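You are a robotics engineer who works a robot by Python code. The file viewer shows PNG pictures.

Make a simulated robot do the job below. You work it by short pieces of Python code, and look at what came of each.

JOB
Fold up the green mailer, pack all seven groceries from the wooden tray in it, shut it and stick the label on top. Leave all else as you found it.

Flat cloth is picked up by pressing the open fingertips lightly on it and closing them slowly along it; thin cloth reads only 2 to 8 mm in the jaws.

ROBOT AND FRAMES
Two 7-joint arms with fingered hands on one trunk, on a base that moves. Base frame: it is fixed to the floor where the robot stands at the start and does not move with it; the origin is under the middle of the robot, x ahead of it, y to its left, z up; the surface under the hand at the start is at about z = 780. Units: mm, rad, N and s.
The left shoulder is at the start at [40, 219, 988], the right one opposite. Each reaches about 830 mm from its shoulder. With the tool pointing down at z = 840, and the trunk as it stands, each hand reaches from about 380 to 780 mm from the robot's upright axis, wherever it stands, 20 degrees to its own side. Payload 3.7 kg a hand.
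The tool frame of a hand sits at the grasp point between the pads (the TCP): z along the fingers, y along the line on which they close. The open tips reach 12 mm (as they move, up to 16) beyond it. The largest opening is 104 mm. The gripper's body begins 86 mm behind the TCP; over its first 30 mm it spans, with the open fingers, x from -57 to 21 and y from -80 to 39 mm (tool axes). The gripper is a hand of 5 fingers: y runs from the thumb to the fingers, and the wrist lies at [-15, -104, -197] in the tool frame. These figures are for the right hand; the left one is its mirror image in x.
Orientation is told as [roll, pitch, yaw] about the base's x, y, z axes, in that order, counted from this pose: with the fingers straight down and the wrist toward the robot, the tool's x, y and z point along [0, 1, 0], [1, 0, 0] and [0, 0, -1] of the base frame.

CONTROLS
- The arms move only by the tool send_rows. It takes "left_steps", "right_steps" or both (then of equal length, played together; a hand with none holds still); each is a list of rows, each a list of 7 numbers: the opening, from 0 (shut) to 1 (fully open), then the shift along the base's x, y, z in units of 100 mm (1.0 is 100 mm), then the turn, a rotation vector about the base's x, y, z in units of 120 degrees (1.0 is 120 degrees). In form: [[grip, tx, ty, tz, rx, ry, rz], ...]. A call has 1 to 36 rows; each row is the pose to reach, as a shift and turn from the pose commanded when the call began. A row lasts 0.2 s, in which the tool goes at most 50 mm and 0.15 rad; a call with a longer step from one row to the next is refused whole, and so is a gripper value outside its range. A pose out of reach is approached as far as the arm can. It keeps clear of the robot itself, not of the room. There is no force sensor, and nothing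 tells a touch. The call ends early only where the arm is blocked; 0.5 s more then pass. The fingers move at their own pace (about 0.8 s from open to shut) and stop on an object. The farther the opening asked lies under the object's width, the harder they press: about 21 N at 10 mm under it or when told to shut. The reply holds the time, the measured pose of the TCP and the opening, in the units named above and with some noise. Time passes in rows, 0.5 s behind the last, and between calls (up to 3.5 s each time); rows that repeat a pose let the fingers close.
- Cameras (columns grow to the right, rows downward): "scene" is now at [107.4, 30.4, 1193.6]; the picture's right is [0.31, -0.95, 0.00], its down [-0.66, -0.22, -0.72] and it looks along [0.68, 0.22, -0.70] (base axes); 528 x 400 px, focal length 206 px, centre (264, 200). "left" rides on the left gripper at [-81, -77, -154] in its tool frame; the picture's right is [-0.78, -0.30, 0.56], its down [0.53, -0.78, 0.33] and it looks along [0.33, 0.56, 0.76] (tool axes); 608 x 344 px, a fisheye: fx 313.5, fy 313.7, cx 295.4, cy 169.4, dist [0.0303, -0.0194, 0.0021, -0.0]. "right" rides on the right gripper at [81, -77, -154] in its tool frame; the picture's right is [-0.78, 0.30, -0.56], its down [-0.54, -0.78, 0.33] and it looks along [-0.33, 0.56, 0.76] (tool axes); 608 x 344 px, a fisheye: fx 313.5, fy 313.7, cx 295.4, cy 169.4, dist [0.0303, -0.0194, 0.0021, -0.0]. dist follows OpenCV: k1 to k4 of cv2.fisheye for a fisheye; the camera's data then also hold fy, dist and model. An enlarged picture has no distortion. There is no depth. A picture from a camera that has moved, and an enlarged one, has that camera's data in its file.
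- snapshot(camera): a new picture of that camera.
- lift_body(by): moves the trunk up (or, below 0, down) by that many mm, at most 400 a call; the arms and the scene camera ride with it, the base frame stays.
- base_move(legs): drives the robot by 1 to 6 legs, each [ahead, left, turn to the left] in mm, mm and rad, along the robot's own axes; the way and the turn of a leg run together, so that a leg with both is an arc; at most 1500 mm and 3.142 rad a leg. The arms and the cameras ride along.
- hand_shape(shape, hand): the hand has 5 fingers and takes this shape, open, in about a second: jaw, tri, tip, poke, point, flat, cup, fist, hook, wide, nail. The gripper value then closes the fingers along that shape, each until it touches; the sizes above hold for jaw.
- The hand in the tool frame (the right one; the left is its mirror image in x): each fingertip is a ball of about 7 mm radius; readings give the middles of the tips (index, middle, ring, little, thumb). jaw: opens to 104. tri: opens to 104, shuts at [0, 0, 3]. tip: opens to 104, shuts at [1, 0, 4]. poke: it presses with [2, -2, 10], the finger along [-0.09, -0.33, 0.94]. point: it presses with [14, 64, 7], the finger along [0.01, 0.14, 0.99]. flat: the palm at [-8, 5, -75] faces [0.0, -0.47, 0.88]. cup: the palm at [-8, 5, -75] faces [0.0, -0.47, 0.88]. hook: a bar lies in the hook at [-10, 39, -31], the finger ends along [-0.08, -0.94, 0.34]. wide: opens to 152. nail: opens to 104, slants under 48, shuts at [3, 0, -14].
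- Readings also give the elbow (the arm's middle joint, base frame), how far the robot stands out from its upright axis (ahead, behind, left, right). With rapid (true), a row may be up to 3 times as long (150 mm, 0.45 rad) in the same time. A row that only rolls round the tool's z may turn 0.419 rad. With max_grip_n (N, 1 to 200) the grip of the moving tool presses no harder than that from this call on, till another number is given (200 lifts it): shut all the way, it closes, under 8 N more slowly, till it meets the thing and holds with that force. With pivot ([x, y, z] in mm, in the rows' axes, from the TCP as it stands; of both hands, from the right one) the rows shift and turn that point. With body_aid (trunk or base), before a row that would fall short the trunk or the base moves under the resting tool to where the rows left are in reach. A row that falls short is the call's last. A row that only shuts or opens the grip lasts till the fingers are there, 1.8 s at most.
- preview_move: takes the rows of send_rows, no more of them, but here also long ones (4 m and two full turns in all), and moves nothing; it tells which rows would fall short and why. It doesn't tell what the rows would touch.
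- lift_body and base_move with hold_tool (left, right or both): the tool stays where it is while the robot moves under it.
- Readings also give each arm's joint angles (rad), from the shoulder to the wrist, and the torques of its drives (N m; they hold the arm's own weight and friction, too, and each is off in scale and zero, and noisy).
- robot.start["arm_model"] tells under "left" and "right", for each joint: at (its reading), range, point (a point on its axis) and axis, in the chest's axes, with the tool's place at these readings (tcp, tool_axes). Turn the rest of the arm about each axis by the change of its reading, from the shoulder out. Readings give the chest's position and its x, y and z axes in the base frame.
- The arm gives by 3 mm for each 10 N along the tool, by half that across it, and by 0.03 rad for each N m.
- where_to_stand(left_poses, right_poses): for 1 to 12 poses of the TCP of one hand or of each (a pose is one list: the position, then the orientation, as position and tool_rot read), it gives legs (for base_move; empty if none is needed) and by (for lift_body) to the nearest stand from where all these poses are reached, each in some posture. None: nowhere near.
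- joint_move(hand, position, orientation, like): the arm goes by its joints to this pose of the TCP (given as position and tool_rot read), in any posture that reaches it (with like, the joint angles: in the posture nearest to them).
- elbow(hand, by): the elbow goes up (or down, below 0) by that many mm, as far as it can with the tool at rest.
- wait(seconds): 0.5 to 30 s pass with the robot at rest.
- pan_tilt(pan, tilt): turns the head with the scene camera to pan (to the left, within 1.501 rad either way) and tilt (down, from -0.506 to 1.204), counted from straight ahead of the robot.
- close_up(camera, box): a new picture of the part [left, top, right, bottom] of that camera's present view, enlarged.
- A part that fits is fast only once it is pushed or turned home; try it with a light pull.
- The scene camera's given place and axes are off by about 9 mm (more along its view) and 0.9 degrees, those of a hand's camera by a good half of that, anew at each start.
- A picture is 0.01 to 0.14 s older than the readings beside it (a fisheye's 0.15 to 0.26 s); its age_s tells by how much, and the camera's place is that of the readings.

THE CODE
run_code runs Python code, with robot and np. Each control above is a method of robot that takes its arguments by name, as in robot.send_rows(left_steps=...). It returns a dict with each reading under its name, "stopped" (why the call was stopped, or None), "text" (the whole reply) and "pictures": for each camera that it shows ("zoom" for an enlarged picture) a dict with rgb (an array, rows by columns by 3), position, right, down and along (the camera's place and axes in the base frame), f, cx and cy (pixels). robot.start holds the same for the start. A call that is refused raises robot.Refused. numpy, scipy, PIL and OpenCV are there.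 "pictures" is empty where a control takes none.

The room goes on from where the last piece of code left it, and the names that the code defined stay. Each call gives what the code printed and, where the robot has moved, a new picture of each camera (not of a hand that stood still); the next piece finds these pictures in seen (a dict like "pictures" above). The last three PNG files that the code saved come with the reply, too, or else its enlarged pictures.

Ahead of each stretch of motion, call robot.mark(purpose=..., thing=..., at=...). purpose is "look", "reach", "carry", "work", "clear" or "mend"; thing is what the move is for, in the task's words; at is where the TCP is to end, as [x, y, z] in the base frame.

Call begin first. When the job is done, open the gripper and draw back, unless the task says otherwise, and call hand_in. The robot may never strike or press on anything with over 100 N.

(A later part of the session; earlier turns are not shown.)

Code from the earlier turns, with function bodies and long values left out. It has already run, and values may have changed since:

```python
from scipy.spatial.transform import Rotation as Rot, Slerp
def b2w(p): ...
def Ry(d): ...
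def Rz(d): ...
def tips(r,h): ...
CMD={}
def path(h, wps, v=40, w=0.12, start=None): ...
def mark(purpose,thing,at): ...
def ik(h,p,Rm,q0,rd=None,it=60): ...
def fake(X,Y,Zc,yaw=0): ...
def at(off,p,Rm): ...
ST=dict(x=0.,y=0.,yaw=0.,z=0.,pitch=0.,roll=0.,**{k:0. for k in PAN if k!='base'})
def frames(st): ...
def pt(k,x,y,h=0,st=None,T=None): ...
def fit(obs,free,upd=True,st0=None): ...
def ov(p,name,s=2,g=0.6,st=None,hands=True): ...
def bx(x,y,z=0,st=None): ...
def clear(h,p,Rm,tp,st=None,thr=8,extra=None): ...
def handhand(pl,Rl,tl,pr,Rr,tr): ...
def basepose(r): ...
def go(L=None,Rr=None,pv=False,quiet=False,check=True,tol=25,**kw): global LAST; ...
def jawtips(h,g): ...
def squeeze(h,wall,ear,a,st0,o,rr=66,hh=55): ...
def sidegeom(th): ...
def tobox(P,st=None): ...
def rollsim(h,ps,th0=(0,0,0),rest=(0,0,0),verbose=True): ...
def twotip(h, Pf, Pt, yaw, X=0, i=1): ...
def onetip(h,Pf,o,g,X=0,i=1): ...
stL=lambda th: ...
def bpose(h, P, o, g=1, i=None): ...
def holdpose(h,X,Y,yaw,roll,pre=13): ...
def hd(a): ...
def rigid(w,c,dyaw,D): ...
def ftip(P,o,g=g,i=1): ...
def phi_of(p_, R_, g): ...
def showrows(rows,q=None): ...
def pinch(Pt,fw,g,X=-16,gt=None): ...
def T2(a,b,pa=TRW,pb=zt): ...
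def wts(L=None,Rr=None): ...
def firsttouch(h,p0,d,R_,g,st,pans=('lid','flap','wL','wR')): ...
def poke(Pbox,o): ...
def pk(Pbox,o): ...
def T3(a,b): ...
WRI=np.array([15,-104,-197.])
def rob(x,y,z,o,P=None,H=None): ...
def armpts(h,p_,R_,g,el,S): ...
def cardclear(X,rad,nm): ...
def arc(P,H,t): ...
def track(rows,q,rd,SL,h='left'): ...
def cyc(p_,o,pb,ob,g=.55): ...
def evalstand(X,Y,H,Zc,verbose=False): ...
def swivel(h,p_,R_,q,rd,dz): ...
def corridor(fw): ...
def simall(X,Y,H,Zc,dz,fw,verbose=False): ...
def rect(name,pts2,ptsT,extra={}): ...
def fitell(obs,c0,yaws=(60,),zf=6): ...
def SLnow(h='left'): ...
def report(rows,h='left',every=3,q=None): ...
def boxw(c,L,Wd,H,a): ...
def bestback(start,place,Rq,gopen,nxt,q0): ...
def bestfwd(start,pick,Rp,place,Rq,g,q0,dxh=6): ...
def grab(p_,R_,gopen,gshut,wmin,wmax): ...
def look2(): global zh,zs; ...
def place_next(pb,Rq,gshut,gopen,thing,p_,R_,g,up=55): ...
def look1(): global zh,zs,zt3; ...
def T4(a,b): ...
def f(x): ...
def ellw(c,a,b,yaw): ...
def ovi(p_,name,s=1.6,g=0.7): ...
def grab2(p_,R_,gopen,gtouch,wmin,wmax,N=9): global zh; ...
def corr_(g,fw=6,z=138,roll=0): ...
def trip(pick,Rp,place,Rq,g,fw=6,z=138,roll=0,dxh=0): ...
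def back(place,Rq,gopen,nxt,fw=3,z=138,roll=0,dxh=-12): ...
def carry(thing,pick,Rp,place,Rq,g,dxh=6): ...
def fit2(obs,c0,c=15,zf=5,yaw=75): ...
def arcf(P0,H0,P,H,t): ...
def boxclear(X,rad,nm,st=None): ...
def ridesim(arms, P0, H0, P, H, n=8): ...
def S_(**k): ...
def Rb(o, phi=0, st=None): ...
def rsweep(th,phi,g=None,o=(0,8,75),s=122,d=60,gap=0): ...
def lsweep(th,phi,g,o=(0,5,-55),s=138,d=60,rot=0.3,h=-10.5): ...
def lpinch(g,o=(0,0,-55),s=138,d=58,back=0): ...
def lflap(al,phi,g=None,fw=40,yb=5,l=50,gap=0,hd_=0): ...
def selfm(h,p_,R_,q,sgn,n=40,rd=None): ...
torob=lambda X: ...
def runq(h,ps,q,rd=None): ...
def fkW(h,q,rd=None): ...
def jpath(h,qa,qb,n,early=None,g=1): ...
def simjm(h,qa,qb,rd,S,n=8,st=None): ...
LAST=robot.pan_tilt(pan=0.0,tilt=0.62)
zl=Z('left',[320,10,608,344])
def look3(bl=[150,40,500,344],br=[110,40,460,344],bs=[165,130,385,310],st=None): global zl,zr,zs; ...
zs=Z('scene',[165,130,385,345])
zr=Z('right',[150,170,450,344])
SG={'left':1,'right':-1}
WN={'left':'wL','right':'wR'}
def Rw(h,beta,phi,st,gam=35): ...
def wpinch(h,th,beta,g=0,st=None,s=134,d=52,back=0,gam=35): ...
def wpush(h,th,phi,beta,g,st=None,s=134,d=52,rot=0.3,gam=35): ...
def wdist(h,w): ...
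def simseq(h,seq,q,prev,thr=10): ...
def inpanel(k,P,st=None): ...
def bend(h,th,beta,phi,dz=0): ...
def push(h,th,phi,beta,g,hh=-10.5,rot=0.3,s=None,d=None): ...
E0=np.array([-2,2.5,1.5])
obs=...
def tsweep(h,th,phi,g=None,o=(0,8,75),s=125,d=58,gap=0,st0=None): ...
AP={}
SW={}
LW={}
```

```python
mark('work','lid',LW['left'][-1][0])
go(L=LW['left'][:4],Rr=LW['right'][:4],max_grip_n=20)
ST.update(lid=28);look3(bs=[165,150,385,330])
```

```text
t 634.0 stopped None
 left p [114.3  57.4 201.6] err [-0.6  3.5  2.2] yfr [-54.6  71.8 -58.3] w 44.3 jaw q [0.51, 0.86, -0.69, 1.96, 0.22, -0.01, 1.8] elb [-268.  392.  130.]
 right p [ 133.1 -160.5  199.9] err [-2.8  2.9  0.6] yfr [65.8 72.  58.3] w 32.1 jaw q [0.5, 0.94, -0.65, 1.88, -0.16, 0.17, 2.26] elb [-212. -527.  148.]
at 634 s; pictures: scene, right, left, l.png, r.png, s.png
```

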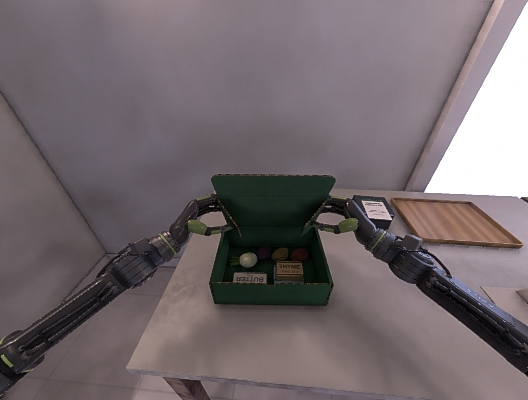

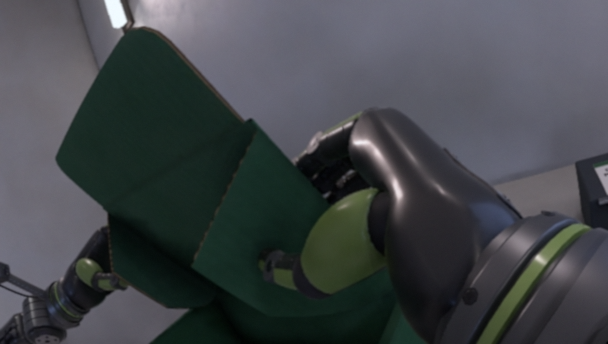

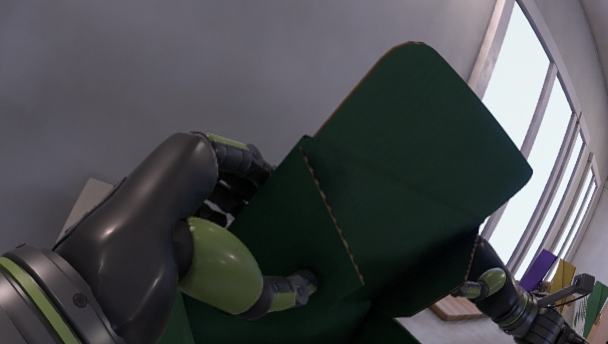

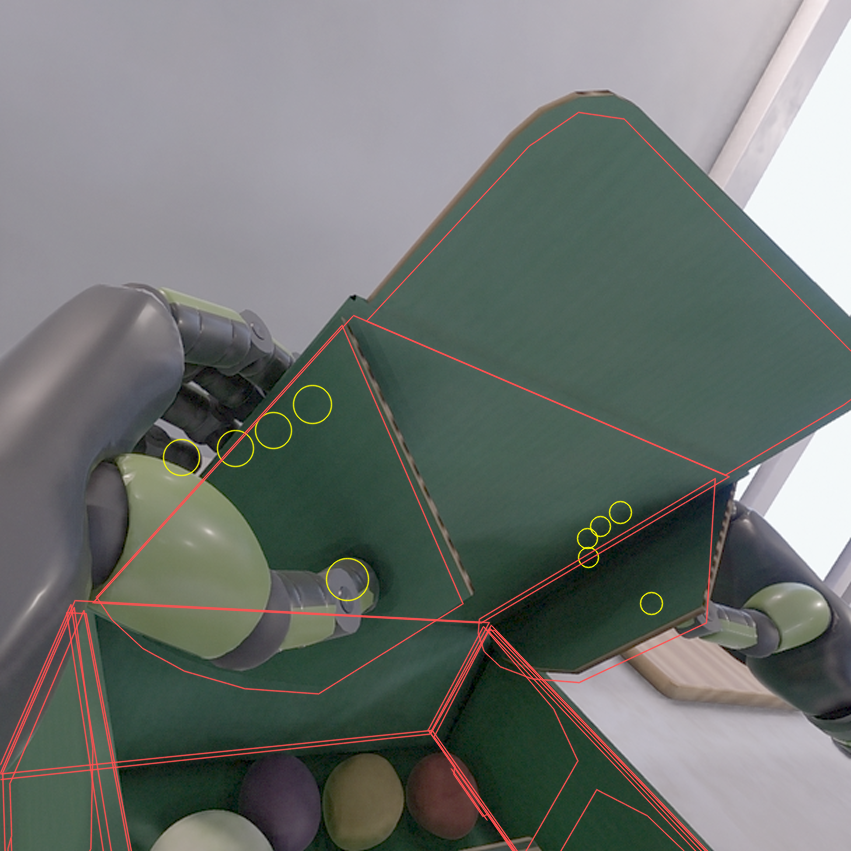

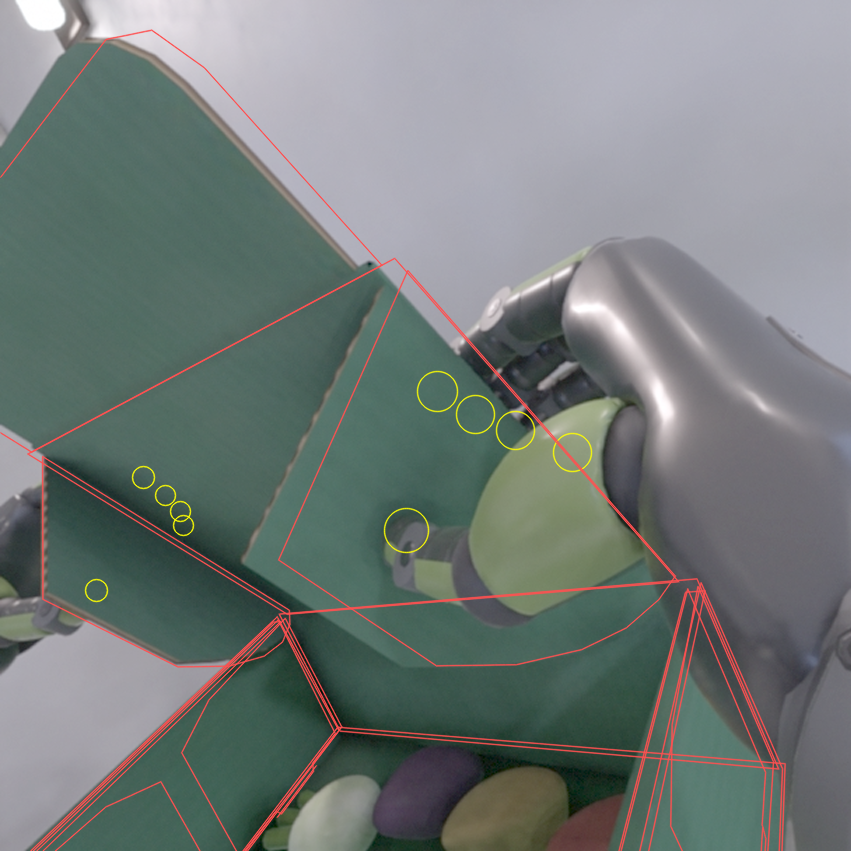

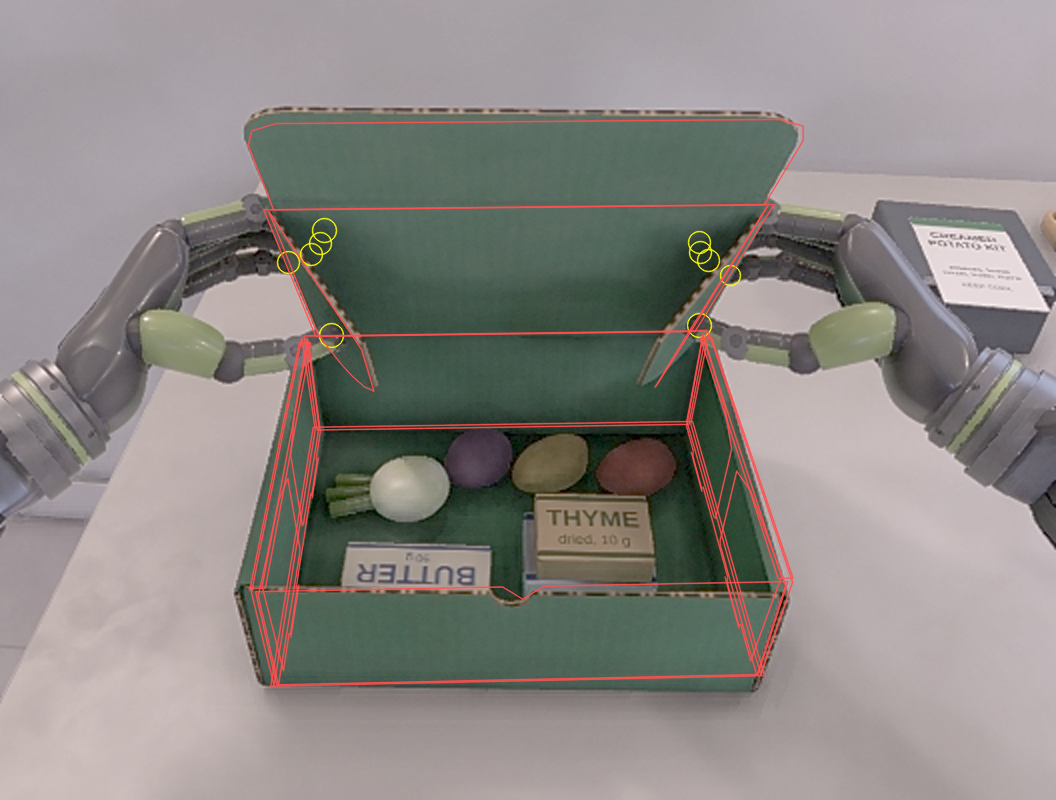

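```python
obs=[(zs,2,{'FLc':(263,685),'FRc':(755,690),'FWl':(240,590),'FWr':(783,595),'notchL':(490,592),'notchR':(533,593),'lidLf':(266,202),'lidRf':(770,203)}),
 (zl,1.4,{'lidLf':(354,303),'wL2':(470,594),'lidRf':(748,476)}),(zr,1.4,{'lidRf':(368,268),'wR2':(247,563)})]
ST0_=dict(ST);fit(obs,['x','y','yaw','lid','wL','wR']);ov(zs,'s.png',g=0.5)
for h in CMD: print((inpanel('lid',tips(LAST,h))-[192.5,SG[h]*133,1.5]).round(1).tolist())
```

```text
{'x': 95.3, 'y': -52.1, 'yaw': 3.6, 'lid': 26.9, 'wL': 127.1, 'wR': 127.1} res {'FLc': 1.3, 'FRc': 2.0, 'FWl': 2.2, 'FWr': 1.7, 'notchL': 1.1, 'notchR': 0.7, 'lidLf': 2.9, 'lidRf': 2.5, 'wL2': 3.6, 'wR2': 1.2}
[[136.3, -25.4, -9.5], [118.5, -20.3, -9.8], [103.8, -12.5, -10.0], [92.0, 3.5, -10.3], [124.7, -33.2, 50.2]]
[[130.6, 25.5, -6.8], [114.5, 21.2, -8.2], [100.9, 13.7, -9.7], [87.7, -2.3, -6.0], [120.7, 28.2, 40.3]]
at 634 s; pictures: s.png
```

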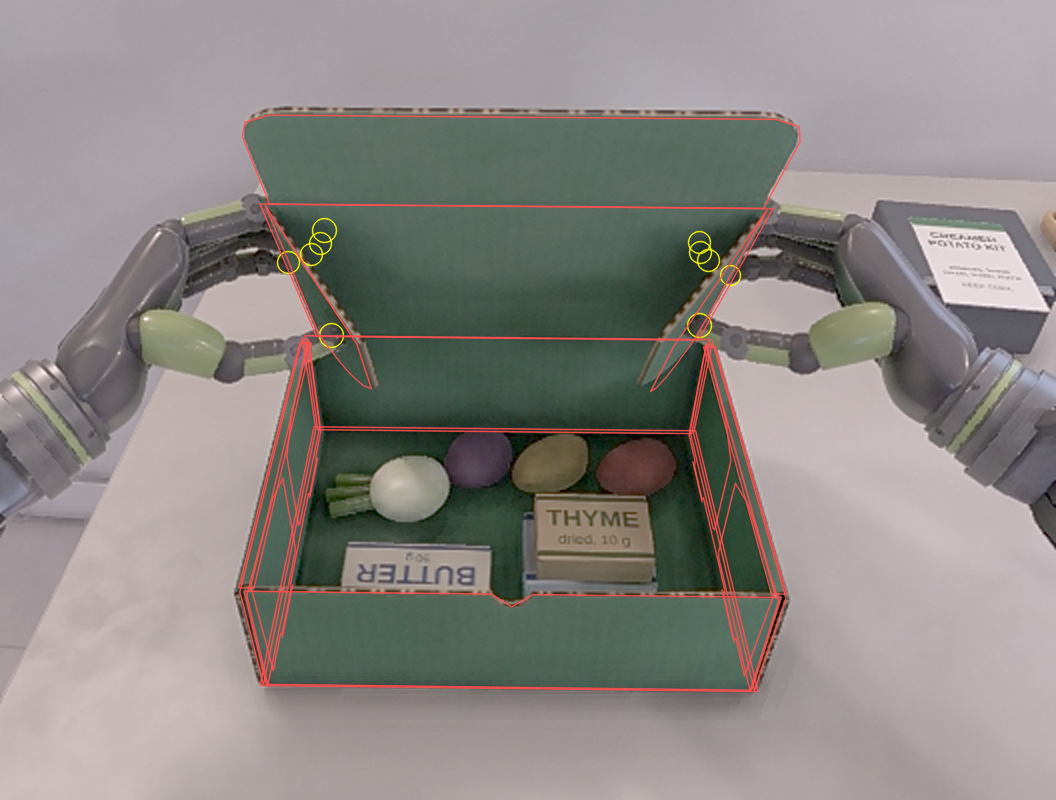

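```python
def hinge_rot(w,dphi,st=None):
    st=st or ST;T=frames(st)['lid'];c=(T@[192.5,0,1.5,1])[:3];ax=Rz(st['yaw'])@[0,-1,0];Rr_=Rot.from_rotvec(ax*np.radians(dphi)).as_matrix()
    return [c+Rr_@(w[0]-c),Rr_@w[1],w[2]]
LW={h:[hinge_rot(CMD[h],d) for d in (3,9,15,20,22.5)] for h in CMD}
S48=S_(lid=48,wL=90,wR=130,flap=1)
def fpinch(al,fw,g=0,st=None,l=54,yb=-30,back=0,phi=None):
    st=dict(st or ST);st['flap']=al
    if phi is not None: st['lid']=phi
    R_=Rb((0,fw,0),0,st);P=pt('flap',378+l,yb,-1.5,st);return [at([0,0,3.5],P,R_)-R_[:,2]*back-E0*[1,1,0],R_,g],st
def fpush(al,fw,g,st=None,l=54,yb=-30,hh=-10.5,phi=None):
    st=dict(st or ST);st['flap']=al
    if phi is not None: st['lid']=phi
    R_=Rb((0,fw,0),0,st);P=pt('flap',378+l,yb,hh,st);tp=jawtips('left',g);return [at([0,tp[0][1],tp[0][2]],P,R_)-E0*[1,1,0],R_,g],st
w=LW['left'][-1];Yb=Rz(ST['yaw'])
relL=[([w[0]+Yb@[-3,18,2],w[1],0.62],S_(lid=48,wL=108,wR=130)),([w[0]+Yb@[-3,42,6],w[1],0.72],S48),([w[0]+Yb@[-15,75,25],Rb((0,10,-68),40),0.7],S48),([bx(-70,185,245),Rb((0,12,-48),30),0.6],S48),([bx(-120,100,292),Rb((0,30,-18),12),0.5],S48)]
seq=[(x,S_(lid=27+d,wL=127)) for x,d in zip(LW['left'][-1:],[21])]+relL+[fpinch(1,46,0.42,S48,back=48),fpinch(1,48,0.42,S48),fpinch(1,48,0,S48),fpinch(30,70,0,S48),fpinch(55,80,0,S48),fpush(75,76,0.25,S48),fpush(100,62,0.45,S48)]
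q=simseq('left',seq,LAST['left_joint angles'],CMD['left'],thr=12)
wR=LW['right'][-1]
print([handhand(x[0],x[1],jawtips('left',x[2]),wR[0],wR[1],jawtips('right',0.35)) for x,_ in seq[5:]])
print([torob_ for torob_ in [(Rz(basepose(LAST)[1]).T@(x[0]+x[1]@np.array(WRI)-basepose(LAST)[0])).round().tolist() for x,_ in seq[4:]]])
go(L=LW['left']+path('left',[x for x,_ in seq[1:]],start=LW['left'][-1],v=48,w=0.145),pv=True);
```

```text
127 48 0 [ -8. 105. 163.] 0.42 407 [ 0.2  0.6 -0.5  1.8  0.   0.4  1.5] 0.0 [-381.  414.   62.] 681 ['lid:f0_8=-4', 'lid:f1_8=-3', 'lid:f2_8=-3', 'lid:f3_8=-3', 'wL:f0_5=0', 'wL:f1_6=7', 'wL:f2_7=1', 'wL:f3_8=-2', 'wL:th10=-6']
108 48 0 [-11. 123. 165.] 0.62 405 [ 0.2  0.7 -0.5  1.8  0.   0.5  1.5] 0.0 [-388.  426.   69.] 697 ['lid:f0_8=5', 'lid:f1_8=6', 'lid:f2_8=7', 'wL:f0_8=8', 'wL:f1_8=8', 'wL:f2_8=8', 'wL:th10=-8']
90 48 1 [-11. 147. 169.] 0.72 408 [ 0.2  0.7 -0.4  1.8  0.   0.5  1.6] 0.0 [-393.  439.   79.] 719 ['wL:th10=-6']
90 48 1 [-23. 180. 188.] 0.7 357 [ 0.1  0.9 -0.3  2.   0.1  0.2  1.7] 0.0 [-421.  484.  122.] 750 []
90 48 1 [-70. 185. 245.] 0.6 231 [-0.1  1.2 -0.   2.5  0.2 -0.4  1.7] 0.026 [-444.  531.  206.] 754 []
90 48 1 [-120.  100.  292.] 0.5 160 [ 1.5  0.7 -1.2  2.5  0.4 -2.   1.8] 0.405 [-197.  418.  293.] 655 []
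90 48 1 [-111.  -33.  294.] 0.42 287 [ 2.2 -0.  -1.7  2.3  0.9 -2.   2.3] 0.001 [-202.  204.  504.] 491 []
90 48 1 [-76. -33. 260.] 0.42 300 [ 2.2 -0.1 -1.9  2.3  0.7 -1.9  2.3] 0.0 [-189.  198.  485.] 472 []
90 48 1 [-76. -33. 260.] 0 300 [ 2.2 -0.1 -1.9  2.3  0.7 -1.9  2.3] 0.0 [-189.  198.  485.] 472 ['flap:f0_8=-1', 'flap:f1_8=-1', 'flap:f2_8=0', 'flap:f3_8=2', 'flap:th10=-3']
90 48 30 [-90. -33. 235.] 0 309 [ 2.3 -0.4 -2.3  2.2  0.8 -2.   2.9] 0.25 [-231.  104.  499.] 459 ['flap:f0_8=-1', 'flap:f1_8=-1', 'flap:f2_8=-0', 'flap:f3_8=3', 'flap:th10=-2']
90 48 55 [-90. -33. 211.] 0 339 [ 2.1 -0.4 -2.4  2.2  0.8 -2.   3. ] 0.569 [-192.  107.  441.] 450 ['flap:f0_8=-3', 'flap:f1_8=-3', 'flap:f2_8=-0', 'flap:f3_8=6', 'flap:th8=-6']
90 48 75 [-93. -33. 183.] 0.25 343 [ 2.  -0.4 -2.5  2.1  0.8 -2.   3. ] 0.561 [-182.  107.  418.] 448 ['flap:f0_8=-1', 'flap:f1_8=-1', 'flap:f2_8=3', 'flap:th9=10']
90 48 100 [-88. -33. 157.] 0.45 328 [ 2.  -0.4 -2.4  2.2  0.7 -2.   2.9] 0.257 [-187.  106.  430.] 451 ['flap:f0_8=-1', 'flap:f1_8=-2', 'flap:f2_8=3']
[(250, 'f0_8', 'f0_8'), (159, 'f0_8', 'f0_8'), (118, 'f0_8', 'f0_8'), (116, 'f0_8', 'f0_8'), (115, 'f0_8', 'f0_8'), (104, 'th10', 'th10'), (95, 'th10', 'th10'), (80, 'f0_8', 'th10')]
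[[249.0, 306.0, 263.0], [166.0, 136.0, 359.0], [166.0, -33.0, 356.0], [198.0, -33.0, 315.0], [198.0, -33.0, 315.0], [181.0, -33.0, 205.0], [189.0, -33.0, 143.0], [182.0, -33.0, 130.0], [180.0, -33.0, 158.0]]
30 rows left hand would fall short: row 13, 14, 15, 16, 17, 18, 19, 20, 21, 22, 23, 24, 25, 26, 27, 28, 29, 30 (row 13: joint 4 at its end (1 is at the shoulder); short by 25.0 mm and 0.122 rad; another posture of the arm reaches the last pose; with body_aid the robot looks for a place from which the rows are in reach)
at 634 s; pictures: scene
```

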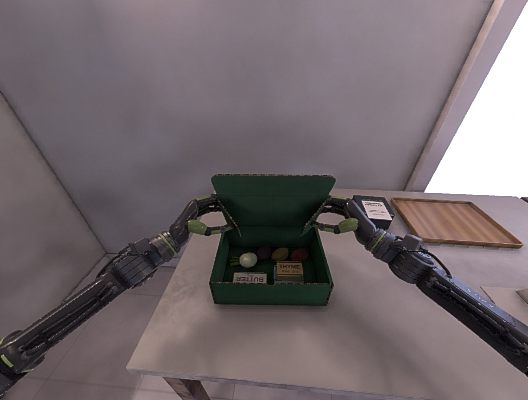

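```python
LW={h:[hinge_rot(CMD[h],d) for d in (3,9,15,21,26,30)] for h in CMD}
S57=S_(lid=56,wL=90,wR=90,flap=1);S45=S_(lid=42,wL=90,wR=90,flap=1)
REL={}
for h in CMD:
    w=LW[h][-1];sg=SG[h];n=Yb@Ry(-56)@[1,0,0]
    REL[h]=[[w[0]+Yb@[0,sg*14,0]+n*2,w[1],0.5],[w[0]+Yb@[0,sg*32,0]+n*6,w[1],0.6],[w[0]+Yb@[0,sg*58,0]+n*12,hinge_rot(w,-6)[1],0.66],[w[0]+Yb@[0,sg*90,0]+n*24,hinge_rot(w,-13)[1],0.66]]
    seq=[(x,S_(lid=27+d,wL=127,wR=130)) for x,d in zip(LW[h][2:],(15,21,26,30))]+[(x,S_(lid=56,wL=t,wR=t)) for x,t in zip(REL[h],(110,92,90,90))]
    q=LAST[h+'_joint angles']
    for x,st in seq:
        q,e,el=ik(h,x[0],x[1],q);print(h,tobox(x[0]).round(),q.round(1),round(e,3),tobox(el).round(),[c for c in clear(h,x[0],x[1],jawtips(h,x[2]),st,thr=35,extra=el) if c[0] not in 'lwef'])
```

```text
left [  2. 105. 177.] [ 0.3  0.7 -0.5  1.9  0.   0.3  1.6] 0.0 [-371.  429.   77.] []
left [ -6. 105. 166.] [ 0.2  0.6 -0.5  1.8 -0.   0.4  1.6] 0.0 [-380.  416.   63.] ['LO:th5=34', 'LB:th5=32', 'LI:th6=34', 'table:fore=35']
left [-12. 105. 156.] [ 0.2  0.6 -0.5  1.8 -0.   0.5  1.5] 0.0 [-385.  404.   54.] ['LO:th5=20', 'LB:th5=19', 'LI:th6=21', 'table:fore=18']
left [-16. 105. 149.] [ 0.2  0.6 -0.4  1.7 -0.1  0.6  1.4] 0.0 [-387.  396.   48.] ['F:th3=31', 'LO:th5=10', 'LB:th5=8', 'LI:th6=11', 'table:fore=4']
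left [-15. 119. 150.] [ 0.2  0.6 -0.4  1.7 -0.1  0.6  1.5] 0.0 [-388.  404.   53.] ['LO:th6=11', 'LB:th7=9', 'LI:th7=11', 'table:fore=6']
left [-13. 137. 154.] [ 0.2  0.6 -0.4  1.7 -0.   0.7  1.5] 0.0 [-389.  413.   59.] ['LO:th8=12', 'LB:th8=11', 'LI:th8=14', 'table:fore=12']
left [ -9. 163. 158.] [ 0.2  0.7 -0.4  1.7  0.   0.6  1.6] 0.0 [-396.  437.   77.] ['LO:th10=23', 'LB:th10=22', 'LI:th10=26']
left [ -2. 195. 168.] [ 0.2  0.9 -0.4  1.8  0.1  0.5  1.7] 0.0 [-400.  466.  104.] []
right [   9. -114.  178.] [ 0.3  0.7 -0.4  1.8 -0.3  0.4  2. ] 0.0 [-370. -414.   84.] []
right [   1. -114.  168.] [ 0.2  0.7 -0.3  1.8 -0.3  0.5  1.9] 0.0 [-378. -397.   66.] ['table:fore=30']
right [  -5. -114.  160.] [ 0.2  0.6 -0.3  1.7 -0.3  0.6  1.8] 0.0 [-383. -383.   55.] ['RO:th6=25', 'RB:th7=24', 'RI:th7=25', 'table:fore=16']
right [ -10. -114.  152.] [ 0.2  0.6 -0.3  1.7 -0.3  0.7  1.7] 0.0 [-384. -372.   47.] ['RO:th6=15', 'RB:th6=14', 'RI:th7=16', 'table:fore=5']
right [  -8. -128.  154.] [ 0.2  0.6 -0.3  1.7 -0.3  0.8  1.7] 0.0 [-385. -379.   51.] ['RO:th7=16', 'RB:th8=15', 'RI:th8=16', 'table:fore=8']
right [  -6. -146.  157.] [ 0.2  0.6 -0.2  1.6 -0.3  0.8  1.8] 0.0 [-385. -387.   57.] ['RO:th9=18', 'RB:th9=17', 'RI:th9=21', 'table:fore=13']
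right [  -3. -172.  162.] [ 0.2  0.7 -0.2  1.7 -0.2  0.7  1.9] 0.0 [-391. -411.   74.] ['RO:th10=31', 'RB:th10=31', 'table:fore=29']
right [   4. -204.  172.] [ 0.2  0.8 -0.2  1.7 -0.2  0.7  2. ] 0.0 [-394. -438.  100.] []
at 634 s; pictures: none, as the robot has not moved
```

```python
def lagrot(h,w,dphi,dhand,tip):
    P=w[0]+w[1]@tip;P1=hinge_rot([P,w[1],0],dphi)[0];R1=hinge_rot(w,dhand)[1];return [at(tip,P1,R1),R1,w[2]]
LW={};REL={}
for h in CMD:
    tp=np.array(LAST[h+'_fingertips'][1]);LW[h]=[lagrot(h,CMD[h],d,dh,tp) for d,dh in ((3,2.5),(9,6.5),(15,10),(21,13),(26,15),(29,16))]
    w=LW[h][-1];sg=SG[h];n=Yb@Ry(-56)@[1,0,0]
    REL[h]=[[w[0]+Yb@[0,sg*14,0]+n*2,w[1],0.48],[w[0]+Yb@[0,sg*32,0]+n*8,w[1],0.58],[w[0]+Yb@[0,sg*58,0]+n*16,hinge_rot(w,-5)[1],0.66],[w[0]+Yb@[0,sg*90,0]+n*28,hinge_rot(w,-12)[1],0.66]]
    seq=[(x,S_(lid=27+d,wL=127,wR=130)) for x,d in zip(LW[h][2:],(15,21,26,29))]+[(x,S_(lid=55,wL=t,wR=t)) for x,t in zip(REL[h],(112,94,90,90))]
    q=LAST[h+'_joint angles']
    for x,st in seq:
        q,e,el=ik(h,x[0],x[1],q);print(h,tobox(x[0]).round(),q.round(1),round(e,3),tobox(el).round(),[c for c in clear(h,x[0],x[1],jawtips(h,x[2]),st,thr=30,extra=el) if c[:2] in ('ta','LB','RB') or 'th' in c and c[0]=='w' or c[:5]=='lid:f'])
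```

```text
left [  1. 105. 179.] [ 0.3  0.7 -0.5  1.9  0.1  0.2  1.7] 0.0 [-370.  441.   88.] ['lid:f0_8=0', 'lid:f1_8=0', 'lid:f2_8=-1', 'lid:f3_8=-3', 'wL:th10=-8']
left [ -8. 105. 170.] [ 0.2  0.7 -0.5  1.9  0.1  0.2  1.6] 0.0 [-381.  434.   78.] ['lid:f0_8=1', 'lid:f1_8=0', 'lid:f2_8=-2', 'lid:f3_8=-4', 'wL:th10=-8']
left [-15. 105. 162.] [ 0.2  0.7 -0.5  1.9  0.   0.3  1.6] 0.0 [-389.  428.   71.] ['lid:f0_8=2', 'lid:f1_8=0', 'lid:f2_8=-3', 'lid:f3_8=-5', 'wL:th10=-8']
left [-19. 105. 157.] [ 0.2  0.7 -0.5  1.9  0.   0.3  1.6] 0.0 [-394.  426.   67.] ['lid:f0_8=3', 'lid:f1_8=0', 'lid:f2_8=-3', 'lid:f3_8=-5', 'wL:th10=-8', 'LB:th6=27']
left [-18. 119. 158.] [ 0.2  0.7 -0.5  1.9  0.   0.4  1.6] 0.0 [-396.  434.   74.] ['lid:f0_8=5', 'lid:f1_8=3', 'lid:f2_8=-0', 'lid:f3_8=10', 'wL:th10=-7', 'LB:th7=27']
left [-14. 137. 163.] [ 0.2  0.8 -0.4  1.9  0.1  0.4  1.6] 0.0 [-397.  445.   83.] ['lid:f0_8=17', 'lid:f1_8=16', 'lid:f2_8=18', 'wL:th10=-8', 'LB:th8=29']
left [-10. 163. 170.] [ 0.2  0.9 -0.4  1.9  0.1  0.3  1.7] 0.0 [-400.  468.  107.] ['wL:th10=11']
left [ -3. 195. 180.] [ 0.2  1.  -0.5  1.9  0.2  0.3  1.8] 0.0 [-401.  497.  145.] []
right [   8. -114.  181.] [ 0.3  0.8 -0.4  1.9 -0.2  0.3  2.1] 0.0 [-369. -429.   98.] ['lid:f0_8=7', 'lid:f1_8=7', 'lid:f2_8=6', 'lid:f3_8=7', 'wR:th10=-1']
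right [  -1. -114.  172.] [ 0.2  0.8 -0.4  1.8 -0.2  0.4  2. ] 0.0 [-380. -420.   86.] ['lid:f0_8=8', 'lid:f1_8=7', 'lid:f2_8=5', 'lid:f3_8=6', 'wR:th10=-1']
right [  -7. -114.  164.] [ 0.2  0.7 -0.4  1.8 -0.3  0.4  1.9] 0.0 [-388. -413.   77.] ['lid:f0_8=9', 'lid:f1_8=7', 'lid:f2_8=4', 'lid:f3_8=5', 'wR:th10=-2']
right [ -11. -114.  159.] [ 0.2  0.7 -0.3  1.8 -0.3  0.5  1.9] 0.001 [-392. -410.   73.] ['lid:f0_8=9', 'lid:f1_8=6', 'lid:f2_8=4', 'lid:f3_8=4', 'wR:th10=-2', 'RB:th7=30']
right [ -10. -128.  161.] [ 0.1  0.7 -0.3  1.8 -0.2  0.5  1.9] 0.0 [-394. -416.   78.] ['lid:f0_8=12', 'lid:f1_8=9', 'lid:f2_8=8', 'lid:f3_8=18', 'wR:th10=-3', 'RB:th8=30']
right [  -7. -146.  166.] [ 0.1  0.8 -0.3  1.8 -0.2  0.5  2. ] 0.0 [-395. -424.   85.] ['lid:f0_8=25', 'lid:f1_8=24', 'lid:f2_8=27', 'wR:th10=-0']
right [  -2. -172.  173.] [ 0.2  0.9 -0.3  1.8 -0.2  0.5  2.1] 0.0 [-397. -446.  108.] ['wR:th10=23']
right [   4. -204.  182.] [ 0.2  1.  -0.3  1.8 -0.1  0.5  2.2] 0.0 [-398. -472.  144.] []
at 634 s; pictures: none, as the robot has not moved
```

```python
go(L=LW['left'],Rr=LW['right'],max_grip_n=20)
ST.update(lid=55,wR=130);look3(bs=[165,170,385,350])
```

```text
t 636.0 stopped None
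 left p [ 69.5  53.9 158. ] err [-0.7  2.8  1.3] yfr [-64.4  84.1 -43.7] w 42.6 jaw q [0.17, 0.68, -0.46, 1.9, -0.02, 0.34, 1.61] elb [-326.  349.   61.]
 right p [  89.3 -163.6  159. ] err [-1.9  2.6 -0.3] yfr [73.6 81.9 43.3] w 36.5 jaw q [0.15, 0.73, -0.35, 1.85, -0.24, 0.46, 1.9] elb [-272. -489.   74.]
at 636 s; pictures: scene, right, left, l.png, r.png, s.png
```

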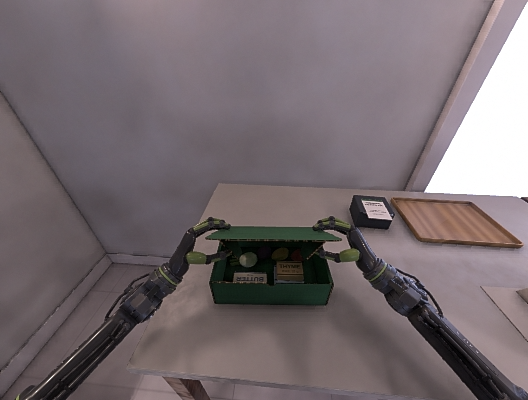

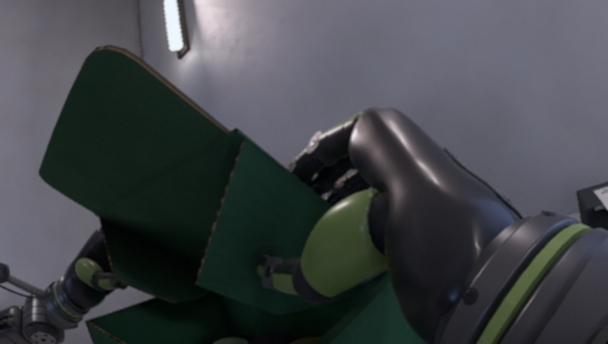

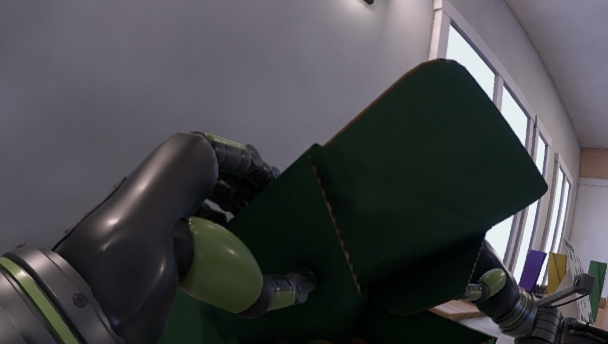

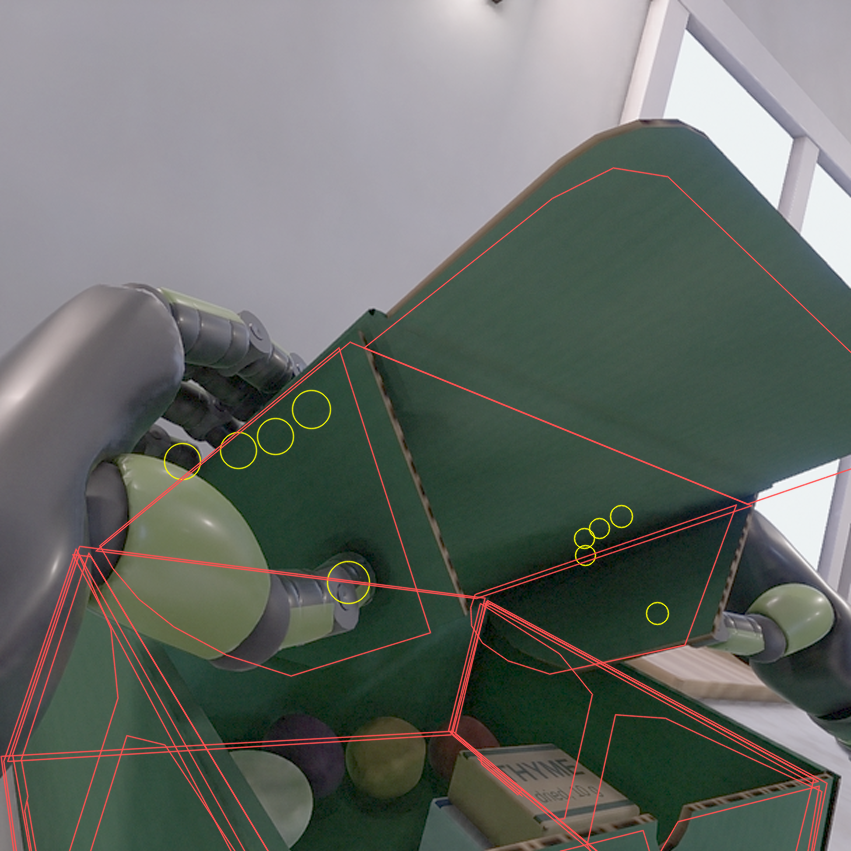

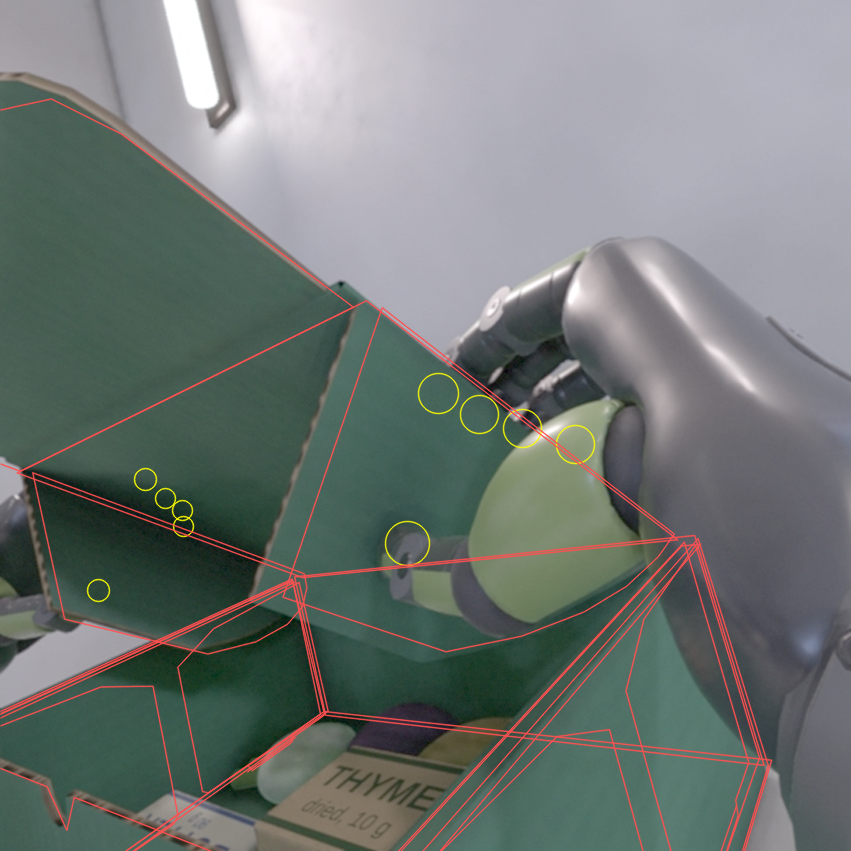

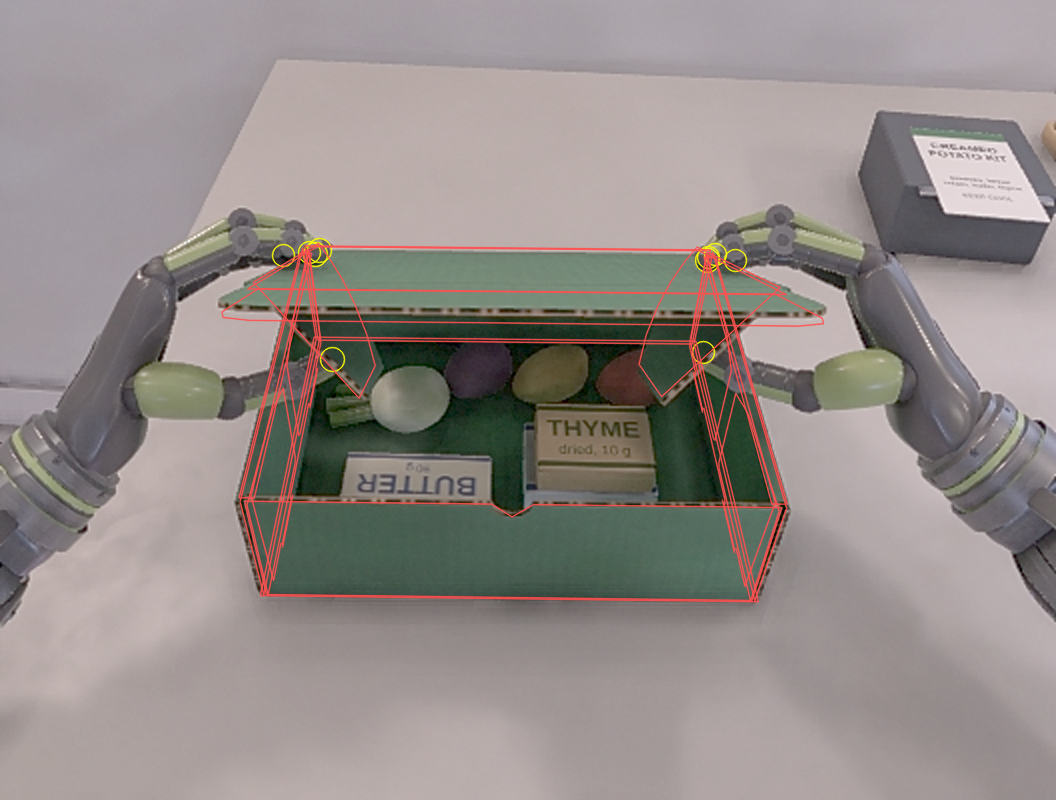

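```python
def standbox(x,y,hb,zc=308):
    P=bx(x,y);H=ST['yaw']+hb;return P[:2],H,fake(P[0],P[1],zc,H)
def simseq2(h,seq,q,prev,stand,thr=10,only=None):
    P,H,rd=stand;S=np.array([*P,b2w(rd['chest position'])[2]])+Rz(H)@[39.3,SG[h]*220.9,0]
    for w,st in seq:
        em=0
        for x in path(h,[w],start=prev): q,e,el=ik(h,x[0],x[1],q,rd);em=max(em,e)
        prev=w;Wr=w[0]+w[1]@(np.array(WRI)*[SG[h],1,1])
        print(round(st['lid']),round(st['flap']),tobox(w[0]).round(),round(w[2],2),'D',round(np.linalg.norm(Wr-S)),'wr',(Rz(H).T@(Wr-[*P,0])).round(),q.round(1),round(em,3),tobox(el).round(),cardclear(*armpts(h,*w,el,S))[0],clear(h,w[0],w[1],jawtips(h,w[2]),st,thr=thr,extra=el))
    return q
def rback(gap=0,o=(0,-4,48),y=-55,z=64,g=1):
    R_=Rb(o);return [at(jawtips('right',g)[4],bx(98.5+1.5+7.5+gap,y,z),R_)-E0*[1,1,0],R_,g]
S42=S_(lid=42,wL=90,wR=90,flap=1)
print(tobox(basepose(LAST)[0]),basepose(LAST)[1]-ST['yaw'])
now=(basepose(LAST)[0][:2],basepose(LAST)[1],LAST)
wb=rback(14)
sR=[(x,S_(lid=50,wL=90,wR=90)) for x in REL['right'][2:]]+[([bx(95,-190,185),Rb((0,0,62),14),0.85],S42),([bx(168,-110,140),wb[1],1],S42),(wb,S42)]
qR=simseq2('right',sR,LAST['right_joint angles'],CMD['right'],now,thr=15)
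SD=standbox(-548,12,19)
simseq2('right',[(wb,S42),(rback(0),S42)],qR,wb,SD,thr=15);print()
qL=simseq2('left',[(x,S42) for x in REL['left'][2:]]+[([bx(0,225,215),Rb((0,10,-60),18),0.55],S42)],LAST['left_joint angles'],CMD['left'],now)
p0,h0=basepose(LAST);Rr_=Rz(SD[1]-h0);wl=[np.array([*SD[0],0])+Rr_@(bx(0,225,215)-p0),Rr_@Rb((0,10,-60),18),0.55];print(tobox(wl[0]))
seq=[([bx(-150,150,290),Rb((0,35,-22)),0.5],S42),fpinch(1,48,0.42,S42,back=48),fpinch(1,48,0.42,S42),fpinch(1,48,0,S42),fpinch(30,70,0,S42),fpinch(60,80,0,S42),fpush(78,76,0.25,S42),fpush(100,62,0.45,S42),lflap(60,45,fw=42,yb=-30,gap=20),lflap(106,45,fw=42,yb=-30),lflap(104,72,fw=42,yb=-30)]
simseq2('left',seq,qL,wl,SD);
```

```text
[-491.    14.1    0. ] 0.5682913993930185
50 0 [  -2. -172.  173.] 0.66 D 411 wr [ 369. -372.  117.] [ 0.2  0.9 -0.3  1.8 -0.2  0.5  2. ] 0.0 [-397. -448.  110.] 148 []
50 0 [   4. -204.  182.] 0.66 D 414 wr [ 370. -404.  141.] [ 0.2  1.  -0.3  1.8 -0.1  0.5  2.2] 0.0 [-398. -474.  146.] 128 []
42 1 [  95. -190.  185.] 0.85 D 461 wr [ 462. -390.  237.] [ 1.3  1.1 -1.4  1.6 -0.5  0.4  3. ] 0.001 [-296. -481.  265.] 123 []
42 1 [ 168. -110.  140.] 1 D 533 wr [ 566. -291.  265.] [ 1.9  0.6 -2.3  1.2  0.   0.4  3. ] 0.001 [-179. -360.  377.] 209 []
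42 1 [182. -56.  63.] 1 D 555 wr [ 581. -237.  188.] [ 1.6  0.4 -2.2  1.   0.   0.4  2.9] 0.0 [-152. -318.  317.] 221 ['B:th10=14']
42 1 [182. -56.  63.] 1 D 546 wr [ 531. -425.  188.] [ 1.7  0.8 -2.3  1.1  0.   0.3  2.9] 0.0 [-150. -317.  321.] 222 ['B:th10=14']
42 1 [168. -56.  63.] 1 D 532 wr [ 517. -421.  188.] [ 1.7  0.8 -2.3  1.2  0.   0.3  2.9] 0.0 [-156. -328.  326.] 214 ['B:th10=0', 'lid:th7=8']

42 1 [-10. 163. 170.] 0.66 D 387 wr [357. 319. 112.] [ 0.2  0.9 -0.4  1.9  0.1  0.3  1.7] 0.0 [-400.  467.  104.] 735 []
42 1 [ -3. 195. 180.] 0.66 D 385 wr [358. 351. 138.] [ 0.2  1.  -0.4  1.9  0.1  0.3  1.9] 0.0 [-401.  496.  142.] 767 []
42 1 [  0. 225. 215.] 0.55 D 342 wr [342. 367. 244.] [ 0.9  1.4 -1.   2.1  0.2 -0.   2.1] 0.001 [-399.  543.  275.] 798 []
[-148.8  367.3  215. ]
42 1 [-150.  150.  290.] 0.5 D 247 wr [251. 115. 379.] [ 1.7  0.7 -1.4  2.5  0.6 -1.4  1.8] 0.001 [-401.  489.  348.] 714 []
42 1 [-94. -33. 310.] 0.42 D 375 wr [ 215. -105.  365.] [ 1.9 -0.1 -1.6  2.   0.4 -1.7  1.8] 0.0 [-283.  271.  409.] 488 []
42 1 [-58. -33. 278.] 0.42 D 398 wr [ 249. -117.  332.] [ 1.8 -0.1 -1.7  1.9  0.3 -1.6  1.8] 0.0 [-277.  270.  388.] 470 []
42 1 [-58. -33. 278.] 0 D 398 wr [ 249. -117.  332.] [ 1.8 -0.1 -1.7  1.9  0.3 -1.6  1.8] 0.0 [-277.  270.  388.] 470 ['flap:f0_8=-0', 'flap:f1_8=-0', 'flap:f2_8=0', 'flap:f3_8=1', 'flap:th10=-3']
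42 30 [-74. -33. 254.] 0 D 391 wr [ 230. -110.  224.] [ 1.8 -0.2 -2.   1.9 -0.1 -1.9  2. ] 0.0 [-268.  240.  362.] 459 ['flap:f0_8=-1', 'flap:f1_8=-1', 'flap:f2_8=-0', 'flap:f3_8=2', 'flap:th10=-2']
42 60 [-76. -33. 226.] 0 D 415 wr [ 236. -113.  158.] [ 1.7 -0.3 -2.2  1.8 -0.3 -2.   2.1] 0.002 [-265.  220.  328.] 449 ['flap:f0_8=-3', 'flap:f1_8=-3', 'flap:f2_8=-0', 'flap:f3_8=6', 'flap:th8=-6']
42 78 [-80. -33. 199.] 0.25 D 414 wr [ 229. -110.  146.] [ 1.6 -0.3 -2.2  1.8 -0.3 -2.   2.1] 0.0 [-264.  220.  314.] 448 ['flap:f0_8=-1', 'flap:f1_8=-1', 'flap:f2_8=3']
42 100 [-78. -33. 174.] 0.45 D 400 wr [ 224. -109.  175.] [ 1.6 -0.3 -2.1  1.9 -0.1 -1.8  2. ] 0.0 [-264.  238.  313.] 452 ['flap:f0_8=-1', 'flap:f1_8=-2', 'flap:f2_8=3']
45 60 [-56. -30. 250.] 0.5 D 404 wr [ 258. -118.  327.] [ 1.8 -0.1 -1.7  1.8  0.4 -1.6  1.7] 0.0 [-273.  275.  372.] 469 ['flap:th10=-0']
45 106 [-41. -30. 212.] 0.42 D 416 wr [ 273. -123.  289.] [ 1.7 -0.1 -1.7  1.8  0.3 -1.5  1.8] 0.0 [-269.  271.  351.] 459 ['lid:f0_8=-1', 'lid:f1_8=-0', 'lid:f2_8=0', 'lid:f3_8=6', 'flap:f0_8=3', 'flap:f1_8=3', 'flap:f2_8=2', 'flap:f3_8=7', 'flap:th10=-0']
72 104 [-65. -30. 132.] 0.52 D 409 wr [ 250. -115.  209.] [ 1.6 -0.2 -1.9  1.8  0.1 -1.6  1.9] 0.0 [-265.  262.  306.] 452 ['F:th10=8', 'lid:f0_8=-1', 'lid:f1_8=-0', 'lid:f2_8=2', 'lid:f3_8=10', 'flap:th10=-0']
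at 636 s; pictures: none, as the robot has not moved
```

```python
for h in CMD:
    w=CMD[h];sg=SG[h];n=Yb@Ry(-54)@[1,0,0]
    REL[h]=[[w[0]+Yb@[0,sg*10,0],w[1],0.44],[w[0]+Yb@[0,sg*22,0]+n*1,w[1],0.5],[w[0]+Yb@[0,sg*38,0]+n*8,w[1],0.6],[w[0]+Yb@[0,sg*62,0]+n*17,hinge_rot(w,-5)[1],0.66],[w[0]+Yb@[0,sg*92,0]+n*28,hinge_rot(w,-12)[1],0.66]]
rR=REL['right']+path('right',[(bx(95,-195,185),Rb((0,0,62),14),0.85),(bx(172,-125,140),wb[1],1),(wb[0]+[4,-8,22],wb[1],1),wb],start=REL['right'][-1],v=45,w=0.14)
rL=REL['left']+path('left',[(bx(0,215,200),Rb((0,10,-66),24),0.55,2)],start=REL['left'][-1])
print(len(rR));go(L=rL,Rr=rR,pv=True)
mark('clear','wings of the lid',REL['right'][-1][0])
go(L=rL[:5],Rr=rR[:5],max_grip_n=20)
ST.update(lid=42,wL=90,wR=90);look3(bs=[165,150,385,330])
```

```text
15
15 rows every row is in reach

t 637.7 stopped None
 left p [ 79.8 145.4 179.4] err [-1.   1.4  0. ] yfr [-58.1  76.1 -55.1] w 69.8 jaw q [0.2, 1.01, -0.43, 1.9, 0.16, 0.32, 1.87] elb [-340.  420.  144.]
 right p [ 110.5 -255.3  181.8] err [-3.   1.7 -0.1] yfr [68.6 75.2 54.7] w 67.3 jaw q [0.16, 1.02, -0.3, 1.79, -0.13, 0.5, 2.2] elb [-279. -546.  145.]
at 638 s; pictures: scene, right, left, l.png, r.png, s.png
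```

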